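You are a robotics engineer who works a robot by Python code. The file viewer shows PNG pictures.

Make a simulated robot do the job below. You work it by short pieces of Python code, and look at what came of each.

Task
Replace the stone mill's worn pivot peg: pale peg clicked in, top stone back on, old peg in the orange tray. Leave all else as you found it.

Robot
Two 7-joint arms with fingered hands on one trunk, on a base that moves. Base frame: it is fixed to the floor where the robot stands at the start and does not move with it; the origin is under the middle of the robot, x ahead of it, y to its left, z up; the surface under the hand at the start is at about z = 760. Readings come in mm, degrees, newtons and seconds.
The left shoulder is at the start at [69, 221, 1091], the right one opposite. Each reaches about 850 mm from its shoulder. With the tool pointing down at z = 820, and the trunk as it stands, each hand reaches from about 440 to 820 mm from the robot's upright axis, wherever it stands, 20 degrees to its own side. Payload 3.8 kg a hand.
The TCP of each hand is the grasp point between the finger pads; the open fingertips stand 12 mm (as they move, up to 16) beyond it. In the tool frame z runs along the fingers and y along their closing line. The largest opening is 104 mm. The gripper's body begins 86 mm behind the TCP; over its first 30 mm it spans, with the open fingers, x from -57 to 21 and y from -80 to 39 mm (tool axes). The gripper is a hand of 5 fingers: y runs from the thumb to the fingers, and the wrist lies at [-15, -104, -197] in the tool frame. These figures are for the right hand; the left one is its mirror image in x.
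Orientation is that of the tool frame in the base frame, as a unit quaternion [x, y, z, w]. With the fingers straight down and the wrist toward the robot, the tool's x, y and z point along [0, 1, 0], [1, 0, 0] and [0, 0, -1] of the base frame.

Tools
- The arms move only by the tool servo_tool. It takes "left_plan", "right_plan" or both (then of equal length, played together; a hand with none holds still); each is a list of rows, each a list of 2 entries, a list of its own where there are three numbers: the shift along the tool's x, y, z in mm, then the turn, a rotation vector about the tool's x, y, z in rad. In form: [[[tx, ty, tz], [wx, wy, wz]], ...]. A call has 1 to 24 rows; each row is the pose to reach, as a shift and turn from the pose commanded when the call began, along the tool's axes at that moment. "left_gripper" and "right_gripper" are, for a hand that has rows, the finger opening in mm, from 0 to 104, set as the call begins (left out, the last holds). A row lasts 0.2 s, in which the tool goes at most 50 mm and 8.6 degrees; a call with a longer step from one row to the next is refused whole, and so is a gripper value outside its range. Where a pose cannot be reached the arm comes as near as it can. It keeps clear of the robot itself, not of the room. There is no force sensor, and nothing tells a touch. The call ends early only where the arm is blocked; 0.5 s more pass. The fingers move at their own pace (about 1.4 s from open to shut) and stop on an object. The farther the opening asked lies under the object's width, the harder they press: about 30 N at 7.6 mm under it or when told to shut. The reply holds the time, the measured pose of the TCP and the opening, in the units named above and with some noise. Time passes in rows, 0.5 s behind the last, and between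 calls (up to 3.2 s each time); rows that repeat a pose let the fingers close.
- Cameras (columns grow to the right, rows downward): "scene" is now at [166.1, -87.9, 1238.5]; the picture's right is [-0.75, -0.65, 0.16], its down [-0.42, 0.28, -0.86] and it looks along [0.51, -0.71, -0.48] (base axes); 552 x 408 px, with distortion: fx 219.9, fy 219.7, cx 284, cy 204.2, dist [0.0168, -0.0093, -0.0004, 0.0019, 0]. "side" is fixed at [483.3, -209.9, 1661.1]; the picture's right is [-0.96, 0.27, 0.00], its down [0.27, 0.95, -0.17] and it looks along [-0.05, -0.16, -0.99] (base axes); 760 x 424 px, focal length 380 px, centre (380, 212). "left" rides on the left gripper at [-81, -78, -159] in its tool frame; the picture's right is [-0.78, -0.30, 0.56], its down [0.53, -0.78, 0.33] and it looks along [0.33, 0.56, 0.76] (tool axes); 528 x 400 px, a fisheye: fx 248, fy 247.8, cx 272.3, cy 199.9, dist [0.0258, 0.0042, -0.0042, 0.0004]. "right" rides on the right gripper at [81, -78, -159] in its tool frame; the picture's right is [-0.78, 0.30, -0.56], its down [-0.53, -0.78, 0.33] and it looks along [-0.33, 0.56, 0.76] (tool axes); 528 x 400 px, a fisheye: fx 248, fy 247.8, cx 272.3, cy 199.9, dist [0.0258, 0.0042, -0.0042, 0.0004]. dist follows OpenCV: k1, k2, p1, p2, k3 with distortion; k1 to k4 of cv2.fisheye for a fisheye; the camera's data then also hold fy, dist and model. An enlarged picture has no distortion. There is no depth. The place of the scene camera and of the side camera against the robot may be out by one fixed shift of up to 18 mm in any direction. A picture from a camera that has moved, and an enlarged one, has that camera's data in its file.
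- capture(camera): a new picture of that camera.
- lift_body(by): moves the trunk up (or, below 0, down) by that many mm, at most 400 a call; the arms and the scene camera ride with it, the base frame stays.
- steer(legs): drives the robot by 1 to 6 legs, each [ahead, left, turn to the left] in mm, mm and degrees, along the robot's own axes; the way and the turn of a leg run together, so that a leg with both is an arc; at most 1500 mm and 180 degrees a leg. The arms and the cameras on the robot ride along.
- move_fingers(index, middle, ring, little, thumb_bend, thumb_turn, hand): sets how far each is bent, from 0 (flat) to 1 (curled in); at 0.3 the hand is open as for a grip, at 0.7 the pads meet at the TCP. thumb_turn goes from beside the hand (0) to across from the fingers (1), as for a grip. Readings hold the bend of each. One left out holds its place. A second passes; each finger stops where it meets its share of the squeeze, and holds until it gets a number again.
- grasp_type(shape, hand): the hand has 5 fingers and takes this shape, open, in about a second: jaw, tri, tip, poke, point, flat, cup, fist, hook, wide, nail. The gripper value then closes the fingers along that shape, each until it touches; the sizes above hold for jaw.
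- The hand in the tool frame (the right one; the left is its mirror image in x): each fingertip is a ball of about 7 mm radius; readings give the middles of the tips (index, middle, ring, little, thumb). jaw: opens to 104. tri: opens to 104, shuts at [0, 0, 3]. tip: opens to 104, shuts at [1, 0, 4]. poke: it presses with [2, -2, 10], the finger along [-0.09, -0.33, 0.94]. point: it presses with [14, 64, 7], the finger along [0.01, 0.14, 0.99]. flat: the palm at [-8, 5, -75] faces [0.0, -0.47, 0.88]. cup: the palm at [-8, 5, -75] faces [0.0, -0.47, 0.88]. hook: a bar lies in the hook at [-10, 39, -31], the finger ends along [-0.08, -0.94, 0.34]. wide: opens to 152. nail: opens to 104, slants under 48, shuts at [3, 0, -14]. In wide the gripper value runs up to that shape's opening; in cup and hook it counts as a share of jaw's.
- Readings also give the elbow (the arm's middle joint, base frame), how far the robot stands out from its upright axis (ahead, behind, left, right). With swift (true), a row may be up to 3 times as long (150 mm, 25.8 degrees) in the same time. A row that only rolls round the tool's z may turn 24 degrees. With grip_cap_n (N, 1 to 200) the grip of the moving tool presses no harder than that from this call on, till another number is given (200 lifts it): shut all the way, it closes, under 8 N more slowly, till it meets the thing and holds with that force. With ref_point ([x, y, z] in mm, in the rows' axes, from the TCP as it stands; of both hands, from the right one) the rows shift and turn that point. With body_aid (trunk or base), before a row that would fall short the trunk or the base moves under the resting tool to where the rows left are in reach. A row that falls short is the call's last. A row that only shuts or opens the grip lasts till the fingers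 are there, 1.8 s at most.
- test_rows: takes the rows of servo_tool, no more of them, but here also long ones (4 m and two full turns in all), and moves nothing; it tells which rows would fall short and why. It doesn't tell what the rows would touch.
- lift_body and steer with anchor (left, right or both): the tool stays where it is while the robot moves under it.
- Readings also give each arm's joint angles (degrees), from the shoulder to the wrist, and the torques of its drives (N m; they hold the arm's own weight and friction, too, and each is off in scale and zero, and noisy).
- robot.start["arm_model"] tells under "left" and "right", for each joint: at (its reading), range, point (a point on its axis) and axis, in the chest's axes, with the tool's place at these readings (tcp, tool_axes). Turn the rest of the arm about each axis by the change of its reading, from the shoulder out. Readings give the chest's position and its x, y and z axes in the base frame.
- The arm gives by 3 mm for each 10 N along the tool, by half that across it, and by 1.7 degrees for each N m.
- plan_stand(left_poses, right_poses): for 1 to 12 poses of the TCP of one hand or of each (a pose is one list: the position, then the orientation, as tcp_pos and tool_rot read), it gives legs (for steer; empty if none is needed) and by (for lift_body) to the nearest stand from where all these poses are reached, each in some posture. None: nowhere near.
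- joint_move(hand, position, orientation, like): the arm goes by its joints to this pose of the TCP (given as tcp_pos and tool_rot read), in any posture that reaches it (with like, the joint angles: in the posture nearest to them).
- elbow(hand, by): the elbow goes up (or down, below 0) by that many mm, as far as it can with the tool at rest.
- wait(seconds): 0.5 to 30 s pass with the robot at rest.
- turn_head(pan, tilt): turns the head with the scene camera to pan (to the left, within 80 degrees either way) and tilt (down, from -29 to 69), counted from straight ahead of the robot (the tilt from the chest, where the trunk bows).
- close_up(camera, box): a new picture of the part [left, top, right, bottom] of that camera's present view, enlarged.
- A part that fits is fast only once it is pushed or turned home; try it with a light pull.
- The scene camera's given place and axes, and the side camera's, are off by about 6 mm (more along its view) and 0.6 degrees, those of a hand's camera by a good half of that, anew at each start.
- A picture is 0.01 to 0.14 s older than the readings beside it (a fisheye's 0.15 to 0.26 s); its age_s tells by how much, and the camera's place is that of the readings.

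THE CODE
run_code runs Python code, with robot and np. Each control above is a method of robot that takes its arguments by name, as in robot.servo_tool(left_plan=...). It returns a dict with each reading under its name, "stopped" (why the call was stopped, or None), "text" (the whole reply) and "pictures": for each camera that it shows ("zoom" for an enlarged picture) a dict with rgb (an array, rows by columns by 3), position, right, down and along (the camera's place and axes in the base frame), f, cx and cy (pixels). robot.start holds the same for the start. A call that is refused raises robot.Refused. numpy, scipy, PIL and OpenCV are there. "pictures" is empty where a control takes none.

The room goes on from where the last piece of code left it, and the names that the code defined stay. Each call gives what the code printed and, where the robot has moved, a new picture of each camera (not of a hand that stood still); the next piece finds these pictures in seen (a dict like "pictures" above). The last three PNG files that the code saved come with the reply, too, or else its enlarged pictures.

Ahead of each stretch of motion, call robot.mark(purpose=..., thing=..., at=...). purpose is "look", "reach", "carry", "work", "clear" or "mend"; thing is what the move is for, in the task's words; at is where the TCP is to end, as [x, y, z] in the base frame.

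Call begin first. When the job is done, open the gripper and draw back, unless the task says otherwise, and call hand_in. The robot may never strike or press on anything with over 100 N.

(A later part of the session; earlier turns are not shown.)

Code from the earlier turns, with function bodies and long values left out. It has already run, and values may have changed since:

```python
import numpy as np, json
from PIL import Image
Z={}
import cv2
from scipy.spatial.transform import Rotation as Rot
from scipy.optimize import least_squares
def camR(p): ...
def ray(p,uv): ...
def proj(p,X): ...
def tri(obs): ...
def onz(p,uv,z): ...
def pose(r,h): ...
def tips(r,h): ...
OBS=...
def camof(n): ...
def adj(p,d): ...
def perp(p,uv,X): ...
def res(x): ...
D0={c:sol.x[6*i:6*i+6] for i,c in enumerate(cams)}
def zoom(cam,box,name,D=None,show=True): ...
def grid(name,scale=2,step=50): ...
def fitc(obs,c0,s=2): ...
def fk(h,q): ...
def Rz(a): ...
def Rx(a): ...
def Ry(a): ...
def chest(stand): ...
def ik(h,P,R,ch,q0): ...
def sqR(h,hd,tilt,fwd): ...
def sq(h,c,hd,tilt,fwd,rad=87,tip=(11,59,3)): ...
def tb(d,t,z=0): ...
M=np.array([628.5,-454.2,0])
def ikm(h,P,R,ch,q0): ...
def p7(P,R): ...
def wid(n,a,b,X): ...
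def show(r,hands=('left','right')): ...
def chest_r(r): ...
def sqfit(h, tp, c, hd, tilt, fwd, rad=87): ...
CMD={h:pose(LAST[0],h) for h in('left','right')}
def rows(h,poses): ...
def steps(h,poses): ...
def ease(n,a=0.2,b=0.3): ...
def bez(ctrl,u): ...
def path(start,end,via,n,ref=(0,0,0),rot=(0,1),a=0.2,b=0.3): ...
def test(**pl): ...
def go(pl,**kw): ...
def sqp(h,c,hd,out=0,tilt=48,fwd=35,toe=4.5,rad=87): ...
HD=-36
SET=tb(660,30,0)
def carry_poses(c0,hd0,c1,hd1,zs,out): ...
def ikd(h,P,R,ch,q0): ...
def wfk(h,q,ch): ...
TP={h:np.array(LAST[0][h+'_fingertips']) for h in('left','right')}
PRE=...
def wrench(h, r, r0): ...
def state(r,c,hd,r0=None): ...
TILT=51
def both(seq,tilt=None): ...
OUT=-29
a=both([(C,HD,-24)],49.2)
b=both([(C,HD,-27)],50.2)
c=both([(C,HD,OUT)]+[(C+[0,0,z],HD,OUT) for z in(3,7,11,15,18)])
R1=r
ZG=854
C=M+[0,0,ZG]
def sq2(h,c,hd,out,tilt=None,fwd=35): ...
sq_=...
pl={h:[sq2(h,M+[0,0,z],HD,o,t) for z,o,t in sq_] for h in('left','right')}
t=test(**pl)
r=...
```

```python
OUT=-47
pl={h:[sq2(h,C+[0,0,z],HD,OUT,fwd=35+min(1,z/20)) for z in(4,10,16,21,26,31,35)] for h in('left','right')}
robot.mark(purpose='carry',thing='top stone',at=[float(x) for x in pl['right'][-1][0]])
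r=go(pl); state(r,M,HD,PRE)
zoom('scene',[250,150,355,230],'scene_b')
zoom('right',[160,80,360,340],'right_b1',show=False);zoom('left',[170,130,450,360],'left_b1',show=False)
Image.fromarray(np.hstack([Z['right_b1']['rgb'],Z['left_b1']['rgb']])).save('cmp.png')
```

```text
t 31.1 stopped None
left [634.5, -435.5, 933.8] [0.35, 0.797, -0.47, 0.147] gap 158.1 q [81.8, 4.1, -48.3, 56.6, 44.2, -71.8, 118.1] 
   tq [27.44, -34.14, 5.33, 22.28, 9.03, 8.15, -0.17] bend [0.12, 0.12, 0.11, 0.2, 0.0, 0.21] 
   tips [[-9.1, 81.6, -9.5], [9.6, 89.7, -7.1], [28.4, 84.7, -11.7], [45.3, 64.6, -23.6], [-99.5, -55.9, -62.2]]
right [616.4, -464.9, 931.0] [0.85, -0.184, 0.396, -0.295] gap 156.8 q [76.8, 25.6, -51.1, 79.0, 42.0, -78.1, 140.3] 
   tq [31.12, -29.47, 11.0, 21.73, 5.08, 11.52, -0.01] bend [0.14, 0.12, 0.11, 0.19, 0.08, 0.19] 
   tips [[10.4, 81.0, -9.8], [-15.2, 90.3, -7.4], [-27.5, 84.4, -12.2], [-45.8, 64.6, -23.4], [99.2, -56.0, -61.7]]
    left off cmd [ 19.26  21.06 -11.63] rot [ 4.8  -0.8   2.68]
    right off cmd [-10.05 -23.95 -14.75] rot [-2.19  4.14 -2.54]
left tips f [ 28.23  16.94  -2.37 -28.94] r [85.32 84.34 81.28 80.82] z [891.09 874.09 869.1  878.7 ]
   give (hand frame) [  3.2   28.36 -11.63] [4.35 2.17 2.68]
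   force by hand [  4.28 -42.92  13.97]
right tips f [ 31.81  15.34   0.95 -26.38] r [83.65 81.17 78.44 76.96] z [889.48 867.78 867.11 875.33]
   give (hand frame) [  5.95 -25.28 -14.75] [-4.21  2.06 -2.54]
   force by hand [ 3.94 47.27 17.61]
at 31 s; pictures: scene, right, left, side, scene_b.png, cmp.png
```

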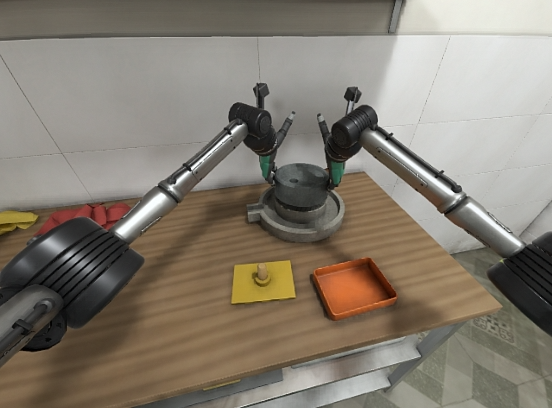

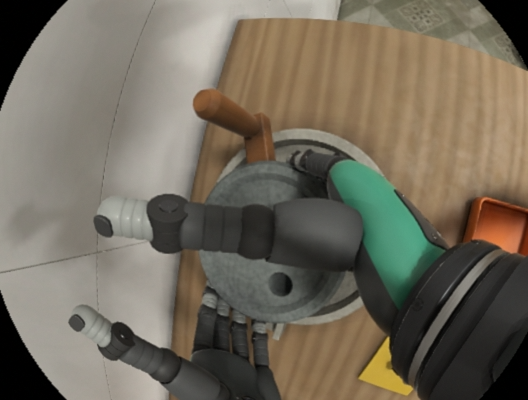

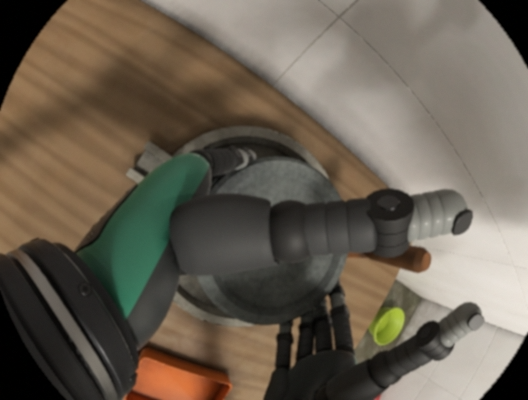

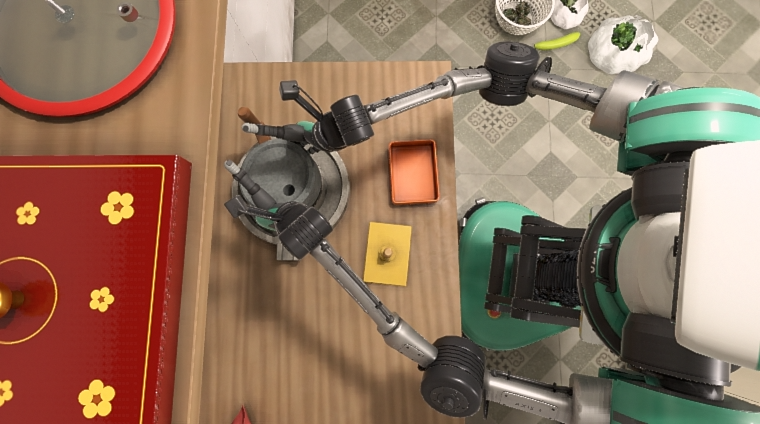

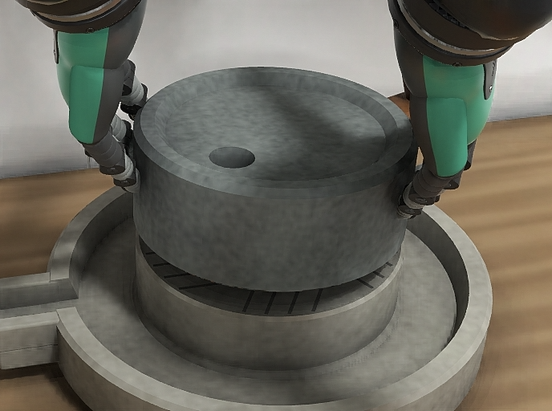

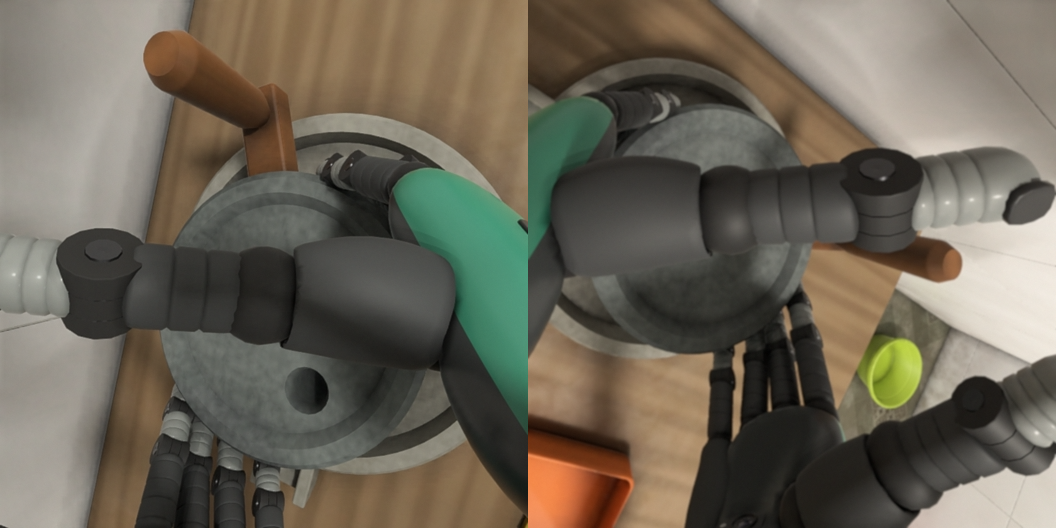

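```python
from scipy.ndimage import map_coordinates,gaussian_filter
STATIC={k:tri([(adj(Z[n],D0[camof(n)]),uv) for n,uv in OBS[k]])[0] for k in OBS}
B0=np.array([628.5,-454.2,833.0])
HOLE=np.array([611.2,-417.4,887.3])-B0; HTOP=STATIC['htop']-B0
def circ(c,r,z,a0=0,a1=360,n=90):
    a=np.radians(np.linspace(a0,a1,n,endpoint=False)); return np.c_[c[0]+r*np.cos(a),c[1]+r*np.sin(a),np.full(n,z)]
def stone_curves():
    return [circ((0,0),80,55),circ((0,0),76.5,59),circ((0,0),67.4,59),circ((0,0),61.5,54.3),circ((0,0),79.7,0),circ(HOLE,12.4,54.3,n=24),circ(HTOP,7,HTOP[2],n=16)]
def draw(p,curves,scale=2,col=(255,0,0),im=None):
    if im is None: im=cv2.resize(p['rgb'],None,fx=scale,fy=scale,interpolation=cv2.INTER_CUBIC).copy()
    for c in curves:
        for u,v in proj(p,c):
            if abs(u)<5000 and abs(v)<5000: cv2.circle(im,(int(round((u+.5)*scale-.5)),int(round((v+.5)*scale-.5))),1,col,-1)
    return im
zoom('side',[225,95,345,235],'side_b',show=False)
Image.fromarray(cv2.resize(Z['side_b']['rgb'],None,fx=2,fy=2,interpolation=cv2.INTER_CUBIC)).save('a.png')
Image.fromarray(cv2.resize(Z['scene_b']['rgb'],None,fx=2,fy=2,interpolation=cv2.INTER_CUBIC)).save('b.png')
Image.fromarray(cv2.resize(Z['right_b1']['rgb'],None,fx=2,fy=2,interpolation=cv2.INTER_CUBIC)).save('c.png')
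```

```text
at 31 s; pictures: a.png, b.png, c.png
```

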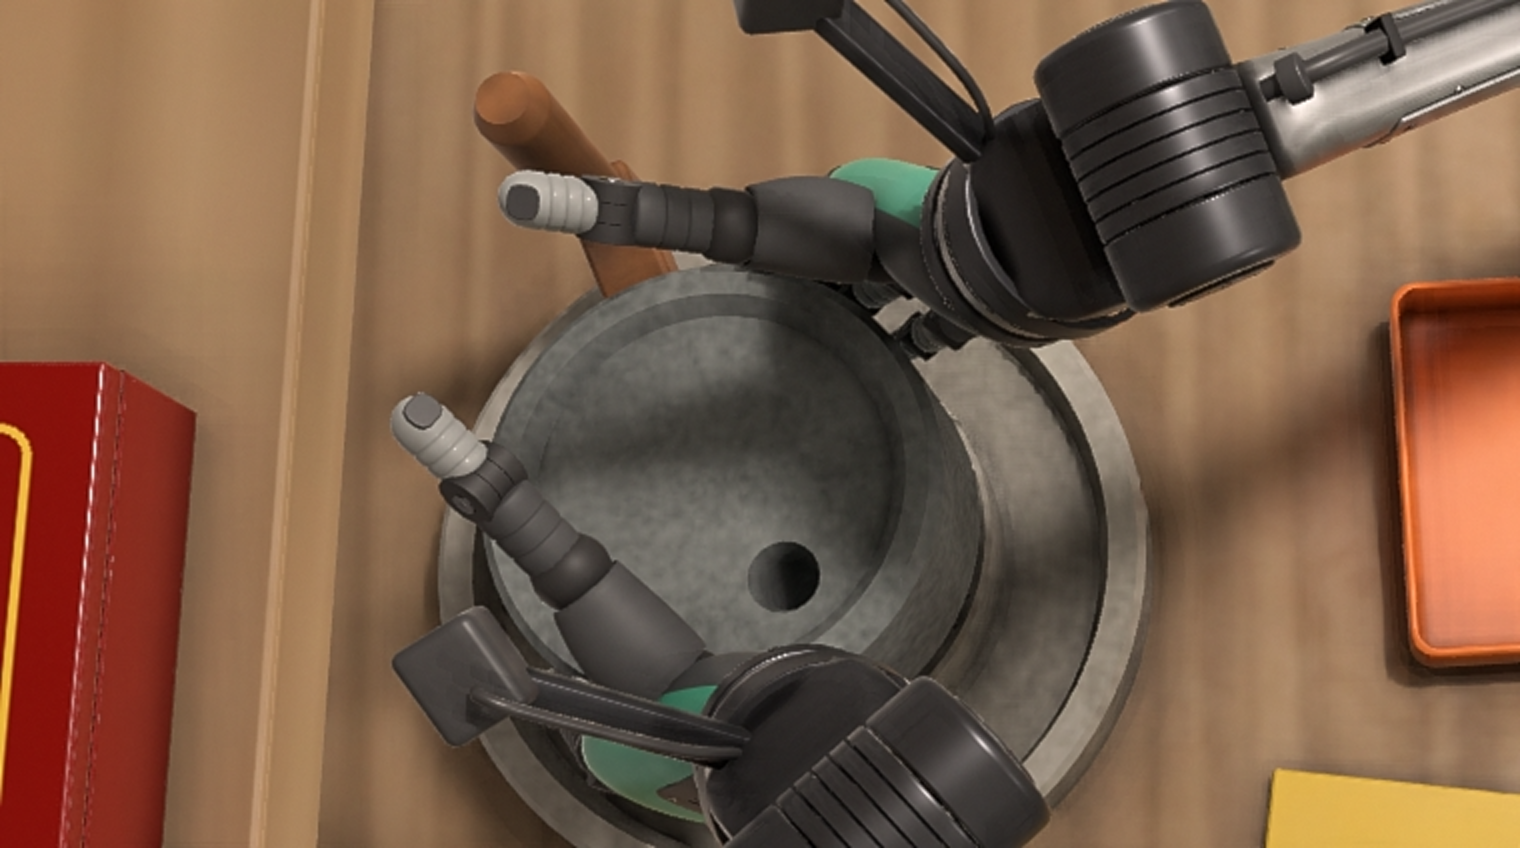

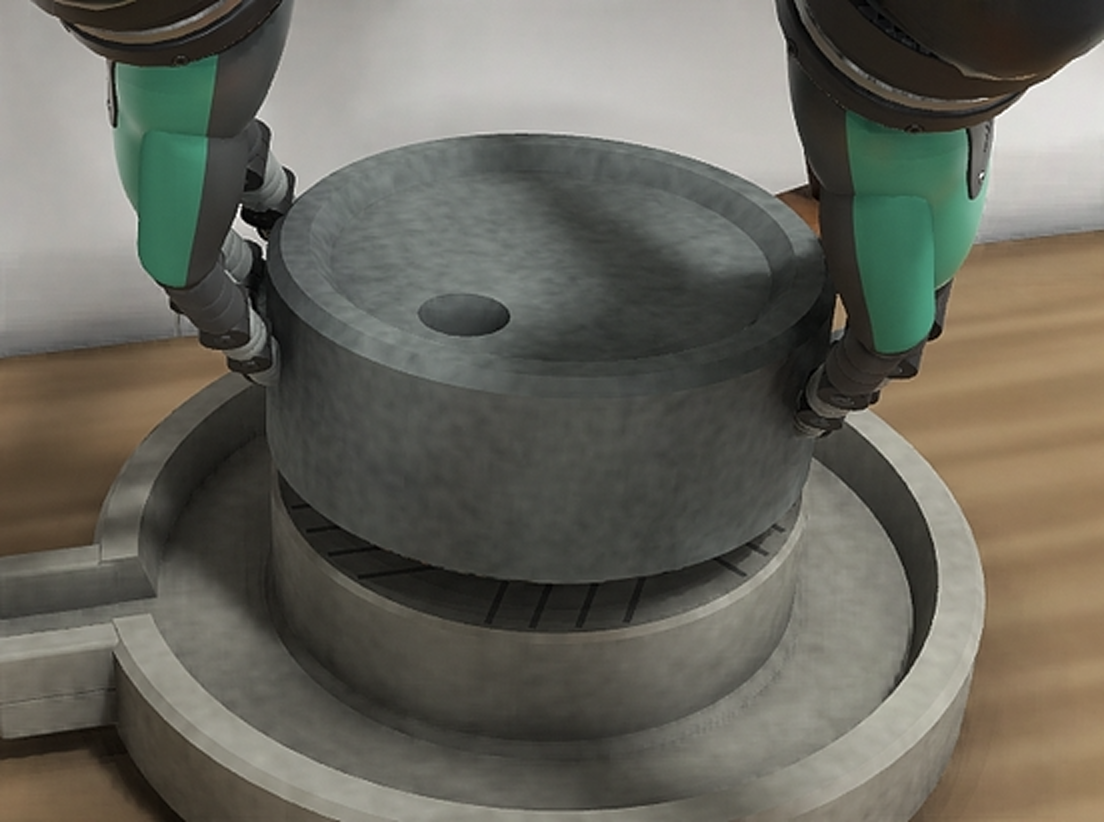

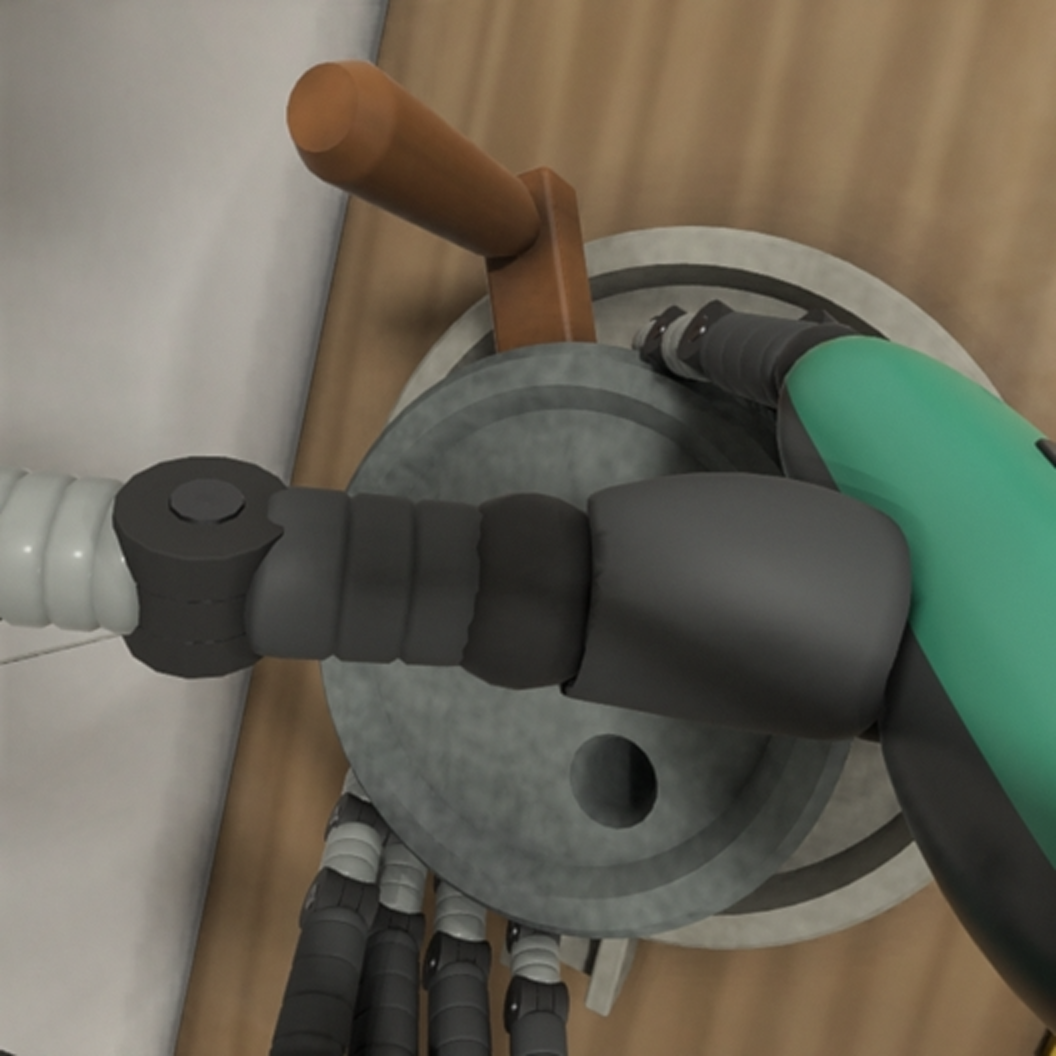

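```python
CIRC={'cham':((0,0),80,55),'rimin':((0,0),67.4,59),'floor':((0,0),61.5,54.3),'bot':((0,0),79.7,0),'hole':(HOLE,12.4,54.3)}
SCIRC={'bin':((628.3,-454.2),120,806.6),'bout':((628.3,-454.2),134.8,804),'lowtop':((628.5,-454.2),80,830.5)}
SP={'hole':HOLE,'htop':HTOP}
def fitstone(obs,x0,s=2,verbose=True):
    names=list(obs)
    def un(uv): return ((uv[0]+.5)/s-.5,(uv[1]+.5)/s-.5)
    def cres(p,uv,pts):
        q=proj(p,pts); d=np.linalg.norm(q-uv,axis=1); i=d.argmin(); t=q[(i+1)%len(q)]-q[i-1]; t/=np.linalg.norm(t)
        e=uv-q[i]; return (e[0]*t[1]-e[1]*t[0])*np.linalg.norm(pts[i]-p['position'])/p['f']
    def r(x):
        R=Rot.from_rotvec(np.radians(x[3:6])).as_matrix(); out=[]
        for j,n in enumerate(names):
            d=x[6+6*j:12+6*j]; c=camof(n)
            p=adj(adj(Z[n],D0['side']) if c=='side' else Z[n],d)
            sg={'side':(.1,.01),'scene':(8,.6)}.get(c,(3,.4)); out+=list(d[:3]/sg[0])+list(d[3:]/sg[1])
            for k,v in obs[n].items():
                if k in CIRC and isinstance(v,list): 
                    pts=circ(*CIRC[k],n=360)@R.T+x[:3]; out+=[cres(p,np.array(un(uv)),pts)/.5 for uv in v]
                elif k in SCIRC:
                    pts=circ(*SCIRC[k],n=360); out+=[cres(p,np.array(un(uv)),pts)/.5 for uv in v]
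                elif k in SP: out+=list(perp(p,un(v),R@SP[k]+x[:3])/.4)
                else: out+=list(perp(p,un(v),STATIC[k])/.4)
        return np.array(out)
    so=least_squares(r,np.r_[x0,np.zeros(6*len(names))],loss='soft_l1',diff_step=None,x_scale=1.0)
    R=Rot.from_rotvec(np.radians(so.x[3:6])).as_matrix()
    print('bottom centre',so.x[:3],'axis lean deg (x,y)',np.degrees(R[:2,2]),'yaw',round(so.x[5],1),'rms',round(np.sqrt((so.fun**2).mean()),2),'max',round(np.abs(so.fun).max(),1))
    if verbose:
        for j,n in enumerate(names): print('  ',n,so.x[6+6*j:12+6*j])
    return so.x[:3],R,{n:so.x[6+6*j:12+6*j] for j,n in enumerate(names)}
c,R,dd=fitstone({'side_b':{'hole':(784,576),'htop':(504,99),'rimin':[(730,294),(905,470),(830,628)],'floor':[(730,316)],'bot':[(980,520)]},
 'scene_b':{'hole':(464,314),'cham':[(268,262),(340,349),(450,385),(600,398),(750,367),(820,302)],'bot':[(300,496),(420,562),(560,584),(700,562),(780,520)],
   'spA':(139,555),'spB':(151,614),'spC':(157,596),'bin':[(938,570),(600,808),(870,738),(140,530)],'bout':[(985,600),(95,540)]},
 'right_b1':{'hole':(613,781),'htop':(322,108),'rimin':[(560,386),(600,898)],'floor':[(570,410),(600,871)],'bin':[(690,263),(800,893)],'bout':[(690,226),(750,949)]}},[628.5,-454,843,0,0,0])
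print('in hand frame',Rz(HD).T@(c-B0),np.degrees(Rz(HD).T@R[:,2])[:2])
```

```text
bottom centre [ 628.14 -453.86  844.45] axis lean deg (x,y) [ 4.05 -2.85] yaw -1.1 rms 1.96 max 10.8
   side_b [ 0.    0.01  0.01  0.   -0.    0.  ]
   scene_b [-12.62   2.15   0.44   0.26  -0.42   0.08]
   right_b1 [-0.17 -1.2   4.98  0.37  0.21 -0.3 ]
in hand frame [-0.49  0.06 11.45] [4.95 0.08]
at 31 s; pictures: none, as the robot has not moved
```

```python
pl={h:[sq2(h,C+[0,0,z],HD,OUT,fwd=f) for z,f in((37,37),(39.5,38.2),(42,39.4),(45,40.5))] for h in('left','right')}
robot.mark(purpose='carry',thing='top stone',at=[float(x) for x in pl['right'][-1][0]])
r=go(pl); state(r,M,HD,PRE)
def big(n,f): Image.fromarray(cv2.resize(Z[n]['rgb'],None,fx=2,fy=2,interpolation=cv2.INTER_CUBIC)).save(f)
Z['right_prev']=Z['right_b1']
zoom('side',[225,95,345,235],'side_b',show=False);zoom('scene',[250,150,355,230],'scene_b',show=False);zoom('right',[160,80,360,340],'right_b1',show=False)
big('side_b','a.png');big('scene_b','b.png');big('right_b1','c.png')
```

```text
t 32.4 stopped None
left [630.9, -433.3, 942.4] [0.364, 0.782, -0.474, 0.179] gap 158.1 q [79.6, 6.6, -48.7, 63.3, 41.3, -70.2, 120.3] 
   tq [25.31, -33.5, 3.41, 21.91, 8.26, 8.6, -0.16] bend [0.12, 0.12, 0.11, 0.2, 0.0, 0.21] 
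   tips [[-9.1, 81.6, -9.5], [9.6, 89.7, -7.1], [29.7, 85.0, -11.8], [46.4, 63.1, -24.1], [-99.5, -55.9, -62.2]]
right [611.2, -463.9, 937.5] [0.846, -0.163, 0.426, -0.278] gap 157.3 q [75.5, 27.3, -51.6, 83.4, 38.3, -76.4, 142.2] 
   tq [29.16, -27.98, 9.85, 21.46, 4.1, 11.51, -0.05] bend [0.13, 0.12, 0.12, 0.19, 0.08, 0.19] 
   tips [[9.2, 81.0, -10.4], [-16.4, 90.1, -7.4], [-27.5, 84.4, -12.2], [-45.8, 64.6, -23.4], [99.2, -56.0, -61.7]]
    left off cmd [ 19.39  21.   -11.51] rot [ 4.64 -0.58  2.8 ]
    right off cmd [-11.92 -25.82 -16.72] rot [-2.14  3.89 -2.71]
left tips f [ 27.39  17.43  -2.38 -30.42] r [84.88 84.43 81.57 80.84] z [902.89 885.09 877.7  886.63]
   give (hand frame) [  3.35  28.39 -11.51] [4.09 2.26 2.8 ]
   force by hand [  5.28 -42.87  10.95]
right tips f [ 29.21  14.74   1.46 -26.46] r [85.35 83.5  81.21 79.61] z [899.02 875.91 874.71 880.65]
   give (hand frame) [  5.53 -27.89 -16.72] [-4.01  1.89 -2.71]
   force by hand [ 3.36 45.51 15.59]
at 32 s; pictures: scene, right, left, side, a.png, b.png, c.png
```

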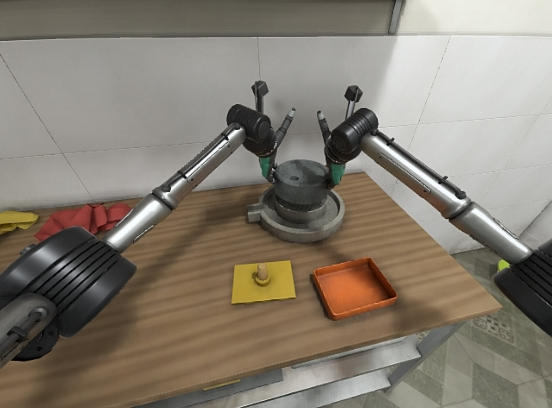

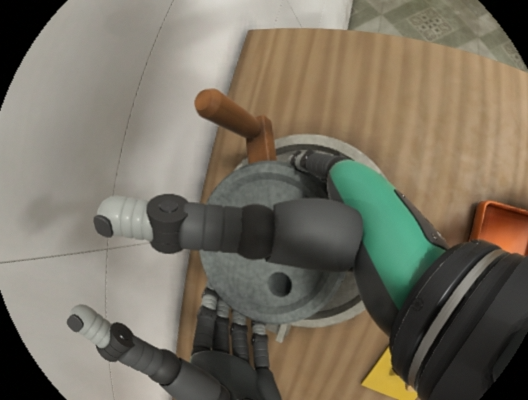

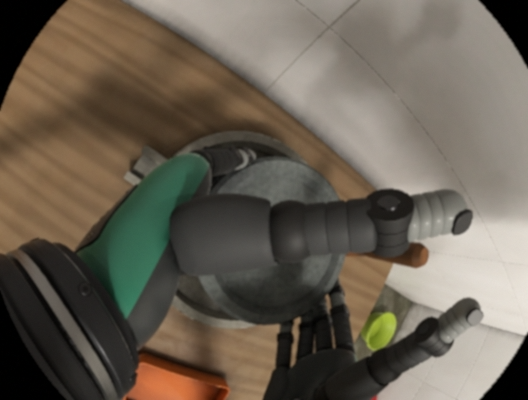

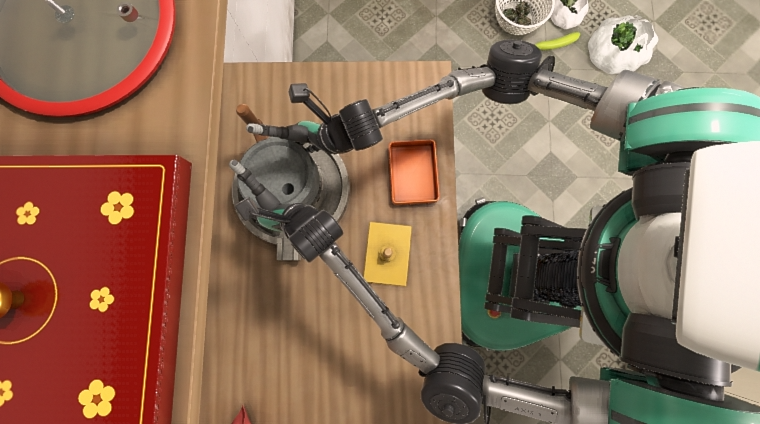

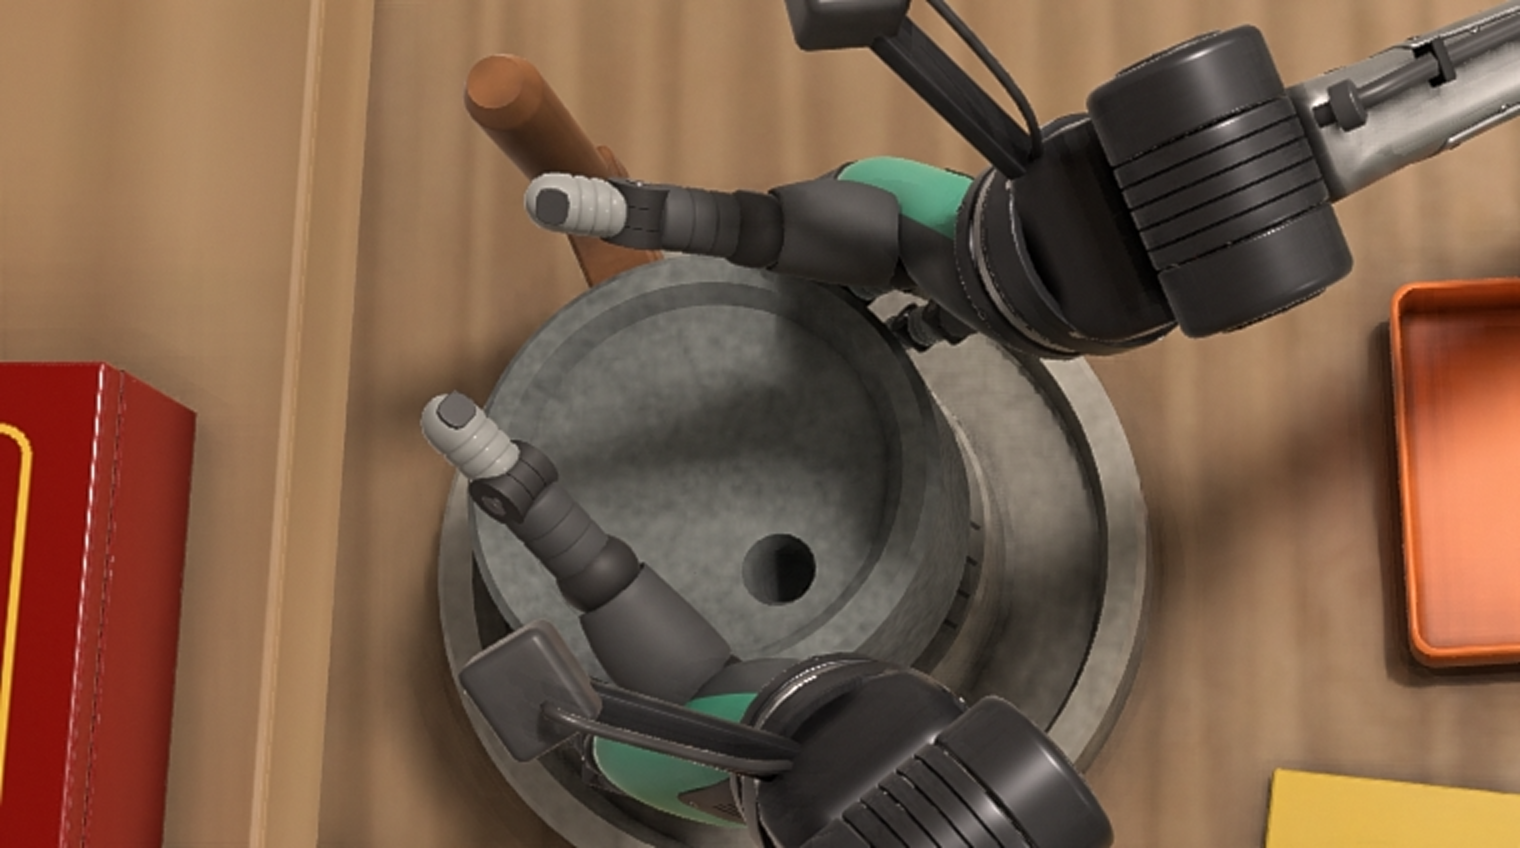

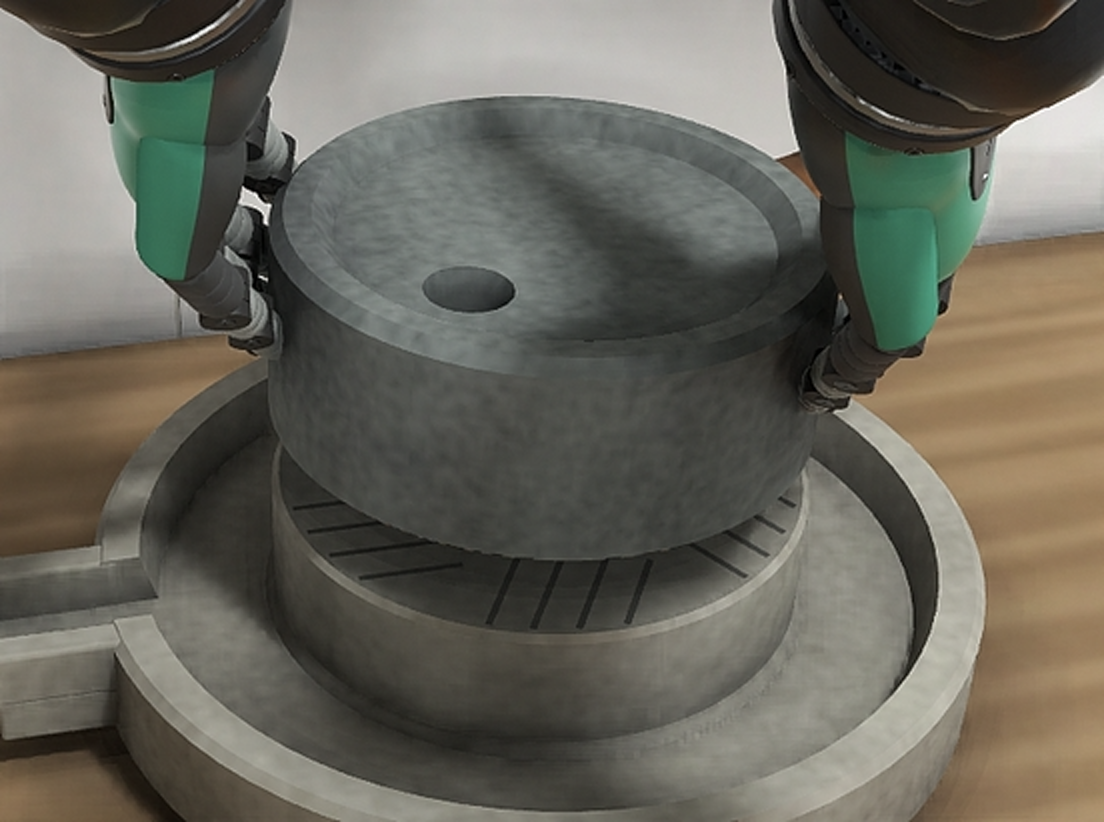

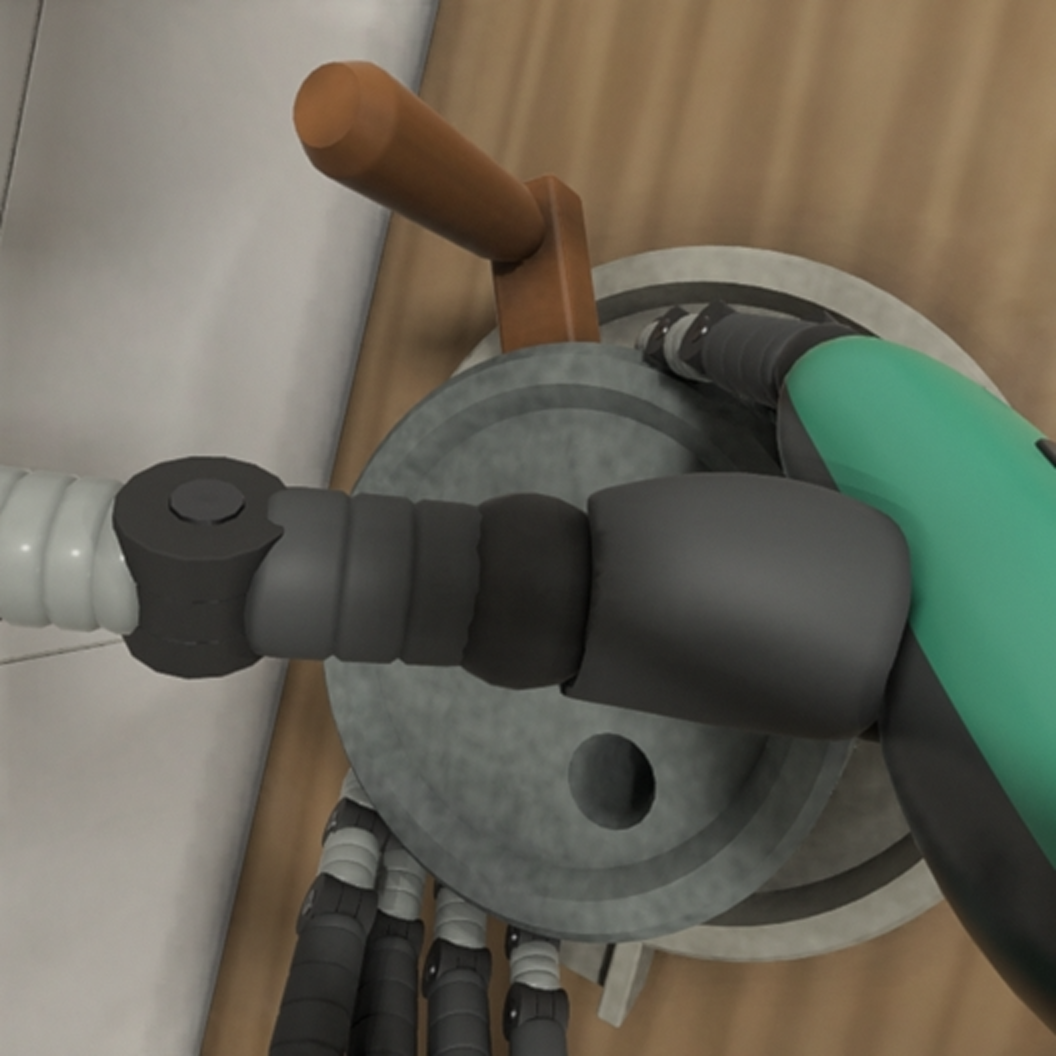

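```python
DZ={'left':-1.2,'right':1.8}
def hold(c,hd,fwd=40.5,out=None,dz=1.0):
    return {h:sq2(h,np.array(c)+[0,0,DZ[h]*dz],hd,OUT if out is None else out,fwd=fwd) for h in('left','right')}
def seqpl(lst): return {h:[x[h] for x in lst] for h in('left','right')}
pl=seqpl([hold(C+[0,0,45+45*s],HD,dz=min(1,3*s)) for s in ease(8,.3,.3)])
t=test(**pl)
if 'every row is in reach' in t['text']:
    robot.mark(purpose='carry',thing='top stone',at=[float(x) for x in pl['right'][-1][0]])
    r=go(pl); state(r,M,HD,PRE)
    zoom('side',[215,85,345,235],'side_b',show=False);zoom('scene',[245,135,360,230],'scene_b',show=False);zoom('right',[160,80,360,340],'right_b1',show=False)
    big('side_b','a.png');big('scene_b','b.png');big('right_b1','c.png')
```

```text
left max step (np.float64(8.0), np.float64(0.0))
right max step (np.float64(8.7), np.float64(0.0))
every row is in reach
left fingertips at the last pose, as now bent (base frame): [[679.0, -432.0, 956.0], [672.0, -426.0, 937.0], [656.0, -415.0, 930.0], [630.0, -402.0, 938.0], [641.0, -447.0, 1124.0]]
right fingertips at the last pose, as now bent (base frame): [[623.0, -509.0, 959.0], [612.0, -502.0, 936.0], [601.0, -494.0, 934.0], [580.0, -473.0, 940.0], [626.0, -469.0, 1127.0]]
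t 34.4 stopped None
left [634.4, -434.9, 982.1] [0.364, 0.781, -0.474, 0.181] gap 158.4 q [84.2, 6.3, -48.4, 62.5, 43.7, -73.2, 120.4] 
   tq [26.77, -33.82, 4.87, 21.64, 9.0, 8.5, -0.13] bend [0.11, 0.12, 0.11, 0.2, 0.0, 0.21] 
   tips [[-9.1, 83.3, -10.5], [9.6, 89.7, -7.1], [27.7, 85.2, -12.0], [46.0, 64.4, -24.7], [-99.5, -55.9, -62.2]]
right [614.1, -463.4, 984.3] [0.845, -0.161, 0.427, -0.278] gap 157.0 q [79.8, 26.0, -49.4, 82.9, 40.0, -81.1, 140.7] 
   tq [29.4, -28.26, 9.4, 20.12, 4.9, 11.18, -0.02] bend [0.13, 0.12, 0.11, 0.19, 0.08, 0.19] 
   tips [[10.0, 80.9, -10.7], [-14.9, 89.8, -8.1], [-27.7, 85.0, -13.3], [-43.9, 64.0, -24.2], [99.2, -56.0, -61.7]]
    left off cmd [ 22.89  19.4  -15.61] rot [ 4.5  -0.77  2.88]
    right off cmd [ -9.02 -25.32 -16.72] rot [-2.22  3.67 -2.57]
left tips f [ 31.53  21.37   3.14 -25.88] r [88.81 86.1  82.8  81.22] z [942.2  924.92 918.67 926.  ]
   give (hand frame) [  7.12  29.15 -15.61] [4.09 2.02 2.88]
   force by hand [  3.65 -43.34  12.96]
right tips f [ 32.    17.89   3.51 -23.22] r [84.46 82.36 80.28 76.89] z [946.61 924.21 921.53 929.28]
   give (hand frame) [  7.58 -25.78 -16.72] [-3.96  1.66 -2.57]
   force by hand [ 3.21 46.38 16.09]
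at 34 s; pictures: scene, right, left, side, a.png, b.png, c.png
```

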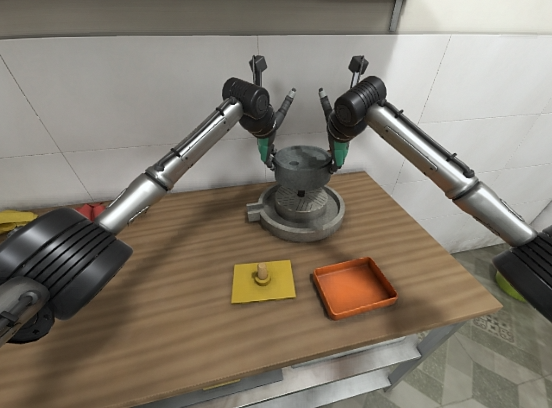

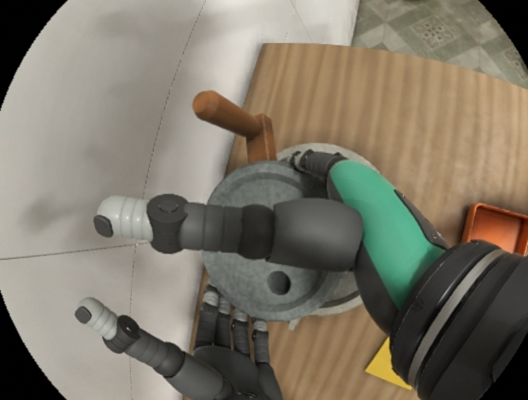

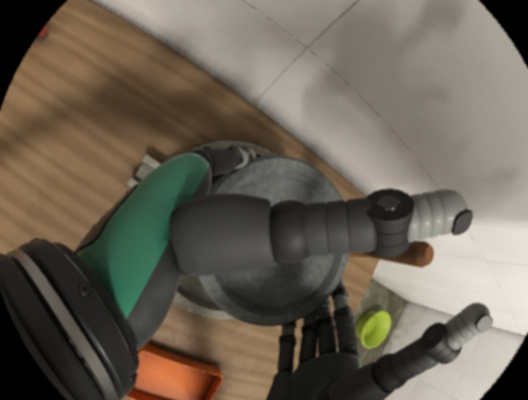

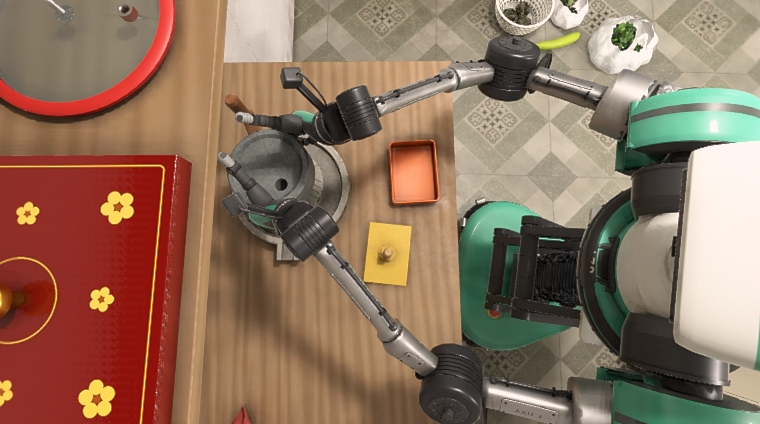

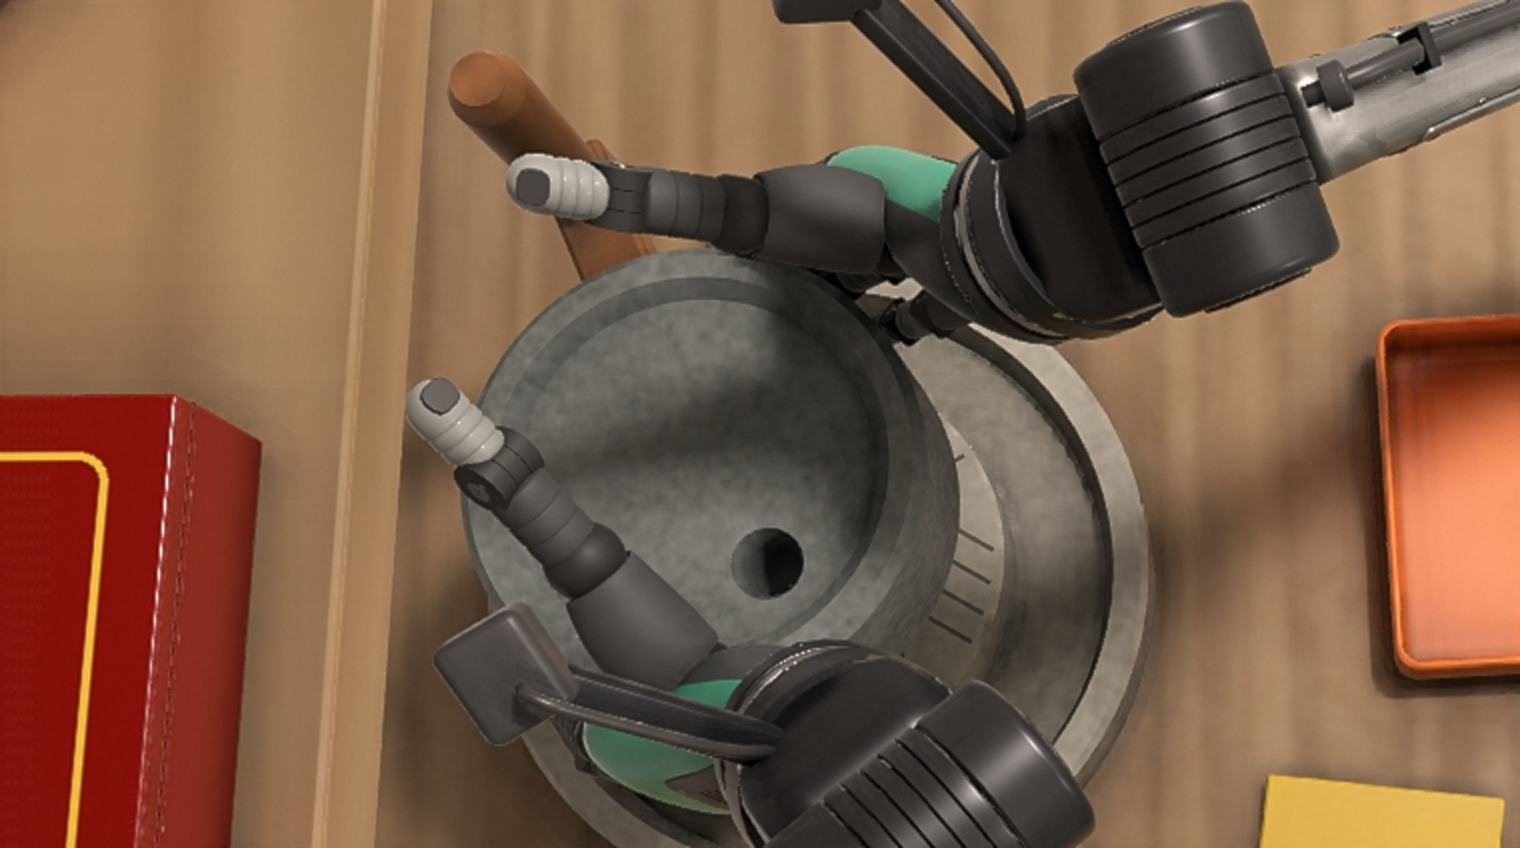

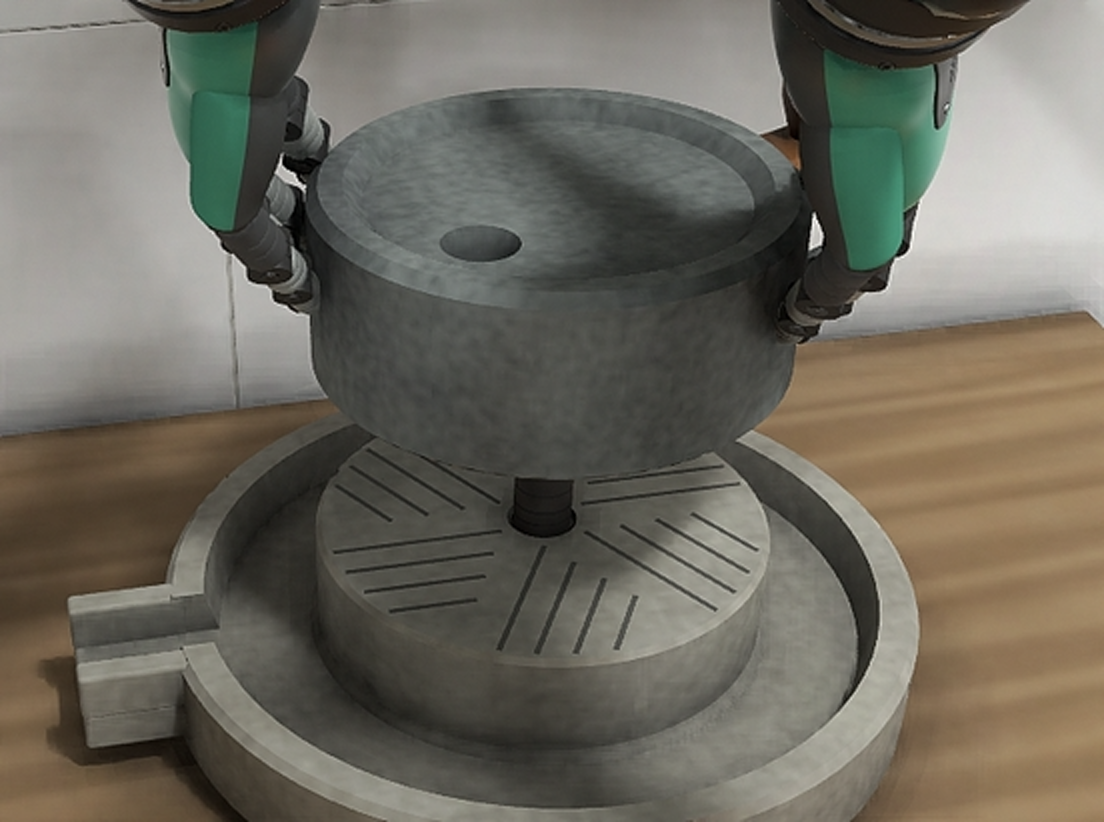

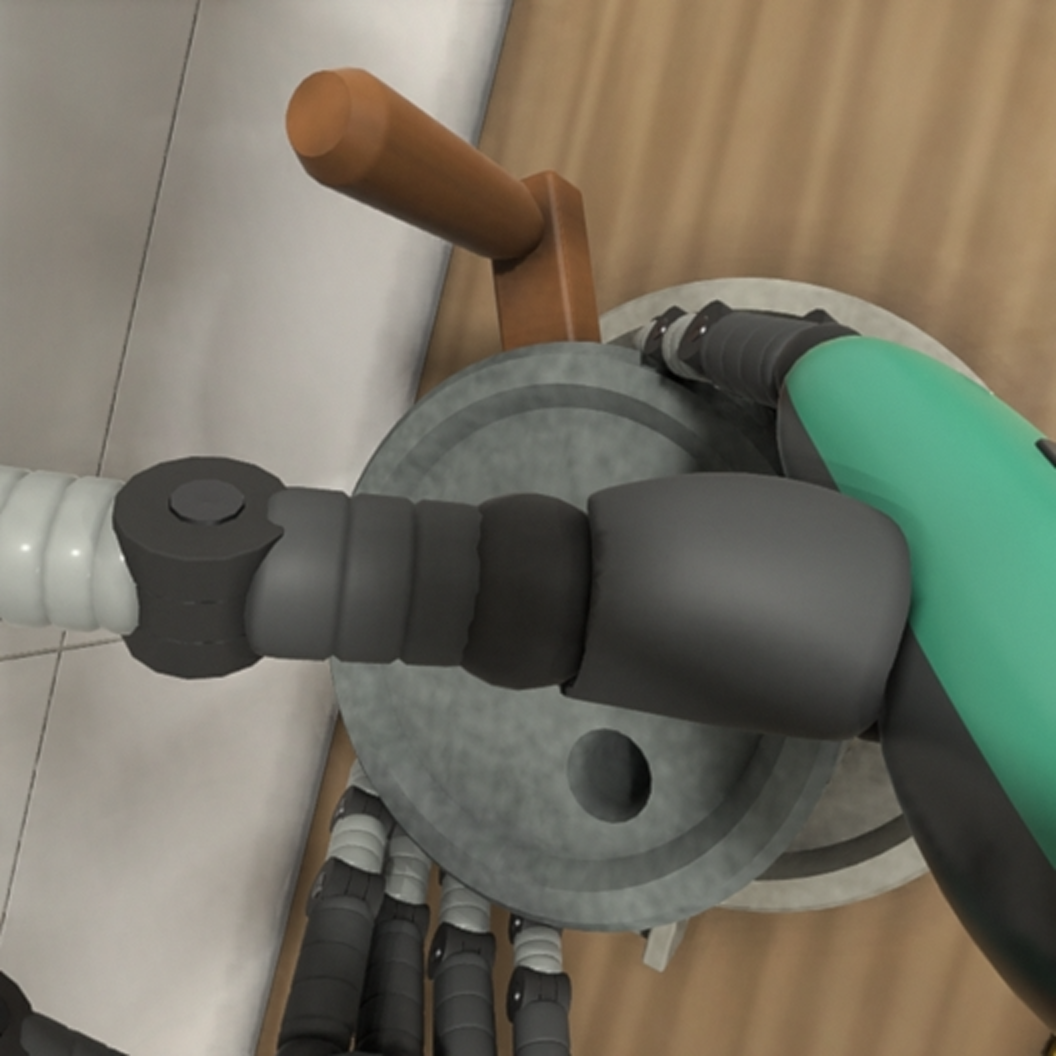

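```python
R2=r; CMD2=dict(CMD)
def jac(h,q,ch,ref):
    J=np.zeros((6,7)); P0,R0,_=wfk(h,q,ch)
    for i in range(7):
        dq=np.zeros(7);dq[i]=0.01;P,R,_=wfk(h,q+dq,ch)
        J[:3,i]=((P+R@ref)-(P0+R0@ref))/1000/np.radians(.01); J[3:,i]=Rot.from_matrix(R@R0.T).as_rotvec()/np.radians(.01)
    return J
data=[]
CMD1={h:sqp(h,M+[0,0,864+18],HD,out=-29,tilt=51) for h in('left','right')}
for rr,cm in((R1,CMD1),(R2,CMD2)):
    for h in('left','right'):
        P,R=pose(rr,h); g=np.r_[(P-cm[h][0])/1000,Rot.from_matrix(R@cm[h][1].T).as_rotvec()]
        data.append((jac(h,np.array(rr[h+'_joint angles']),chest_r(rr),np.zeros(3)),np.array(rr[h+'_joint torques'])-np.array(PRE[h+'_joint torques']),g))
Wt=np.r_[[1000]*3,[200]*3]
so=least_squares(lambda lc:np.r_[np.concatenate([Wt*(-J@(np.exp(lc)*dt)-g) for J,dt,g in data]),0.7*(lc-np.log([1e-3,1e-3,1e-3,1e-3,4e-3,4e-3,.03]))],np.log(np.full(7,1e-3)))
CJ=np.exp(so.x); print('joint stiffness',1/CJ,'resid',np.abs(so.fun[:24]).max())
ch=chest_r(r)
ZC=ZG+90+8
def carry_pose(u): return M+(SET-M)*u+[0,0,ZC],HD+24*u
qq={h:np.array(r[h+'_joint angles']) for h in('left','right')}
for u,dz in[(0,0),(.25,0),(.5,0),(.75,0),(1,0),(1,-70),(1,-135)]:
    c,hd=carry_pose(u); H=hold(c+[0,0,dz],hd); line=[]
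    for h in('left','right'):
        s=1 if h=='left' else -1
        q,e=ikd(h,*H[h],ch,qq[h]); qq[h]=q
        J=jac(h,q,ch,TP[h][:4].mean(0)); F=Rz(hd)@[0,s*45,-15]; tq=J[:3].T@F
        line.append((np.round(Rz(hd).T@(J[:3]@(CJ*tq))*1000),np.round(tq),np.round(q)))
    print(u,dz,'give L',line[0][0],'R',line[1][0],'sum',line[0][0][1]-line[1][0][1],'\n    tq',line[0][1],line[1][1],'\n    q',line[0][2],line[1][2])
```

```text
joint stiffness [2924.21 2187.42  590.83  992.16  170.25  200.88   51.5 ] resid 2.7454693025598664
0 0 give L [  3.  33. -13.] R [  6. -29. -12.] sum 62.0 
    tq [ -9.  34.  -0. -19.  -9.  -8.  -0.] [-11.  29.  -1. -17.  -6. -10.  -0.] 
    q [ 84.   5. -47.  65.  45. -72. 121.] [ 80.  25. -48.  84.  41. -79. 141.]
0.25 0 give L [  4.  31. -11.] R [  6. -29. -11.] sum 60.0 
    tq [ -9.  31.   1. -17.  -8.  -9.  -0.] [-10.  29.  -1. -16.  -6. -11.  -0.] 
    q [ 77.  17. -44.  84.  44. -79. 129.] [ 80.  19. -51.  87.  41. -80. 143.]
0.5 0 give L [ 4. 29. -9.] R [  6. -29. -12.] sum 58.0 
    tq [ -9.  27.   2. -16.  -8. -10.  -0.] [ -9.  29.  -1. -16.  -6. -11.  -0.] 
    q [ 71.  28. -40.  98.  44. -83. 134.] [ 81.  13. -53.  87.  40. -81. 144.]
0.75 0 give L [ 4. 27. -8.] R [  6. -29. -12.] sum 56.0 
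    tq [ -9.  24.   2. -15.  -7. -10.  -0.] [ -8.  30.  -2. -16.  -6. -11.  -0.] 
    q [ 65.  39. -34. 109.  46. -86. 138.] [ 83.   5. -56.  84.  40. -80. 144.]
1 0 give L [ 4. 25. -7.] R [  6. -30. -12.] sum 55.0 
    tq [-10.  21.   1. -15.  -6. -10.  -0.] [ -7.  31.  -2. -17.  -6. -11.  -0.] 
    q [ 56.  50. -26. 117.  49. -86. 141.] [ 84.  -3. -59.  78.  40. -78. 142.]
1 -70 give L [ 4. 26. -8.] R [  6. -31. -13.] sum 57.0 
    tq [-10.  21.   1. -17.  -6. -11.  -0.] [ -6.  32.  -2. -18.  -6. -11.  -0.] 
    q [ 46.  52. -27. 118.  44. -76. 142.] [ 78.  -1. -63.  79.  36. -72. 144.]
1 -135 give L [  4.  27. -10.] R [  5. -32. -15.] sum 59.0 
    tq [-11.  21.   1. -19.  -6. -11.  -0.] [ -6.  34.  -1. -20.  -5. -11.  -0.] 
    q [ 39.  52. -29. 116.  38. -68. 143.] [ 72.  -0. -67.  77.  32. -65. 145.]
at 34 s; pictures: none, as the robot has not moved
```

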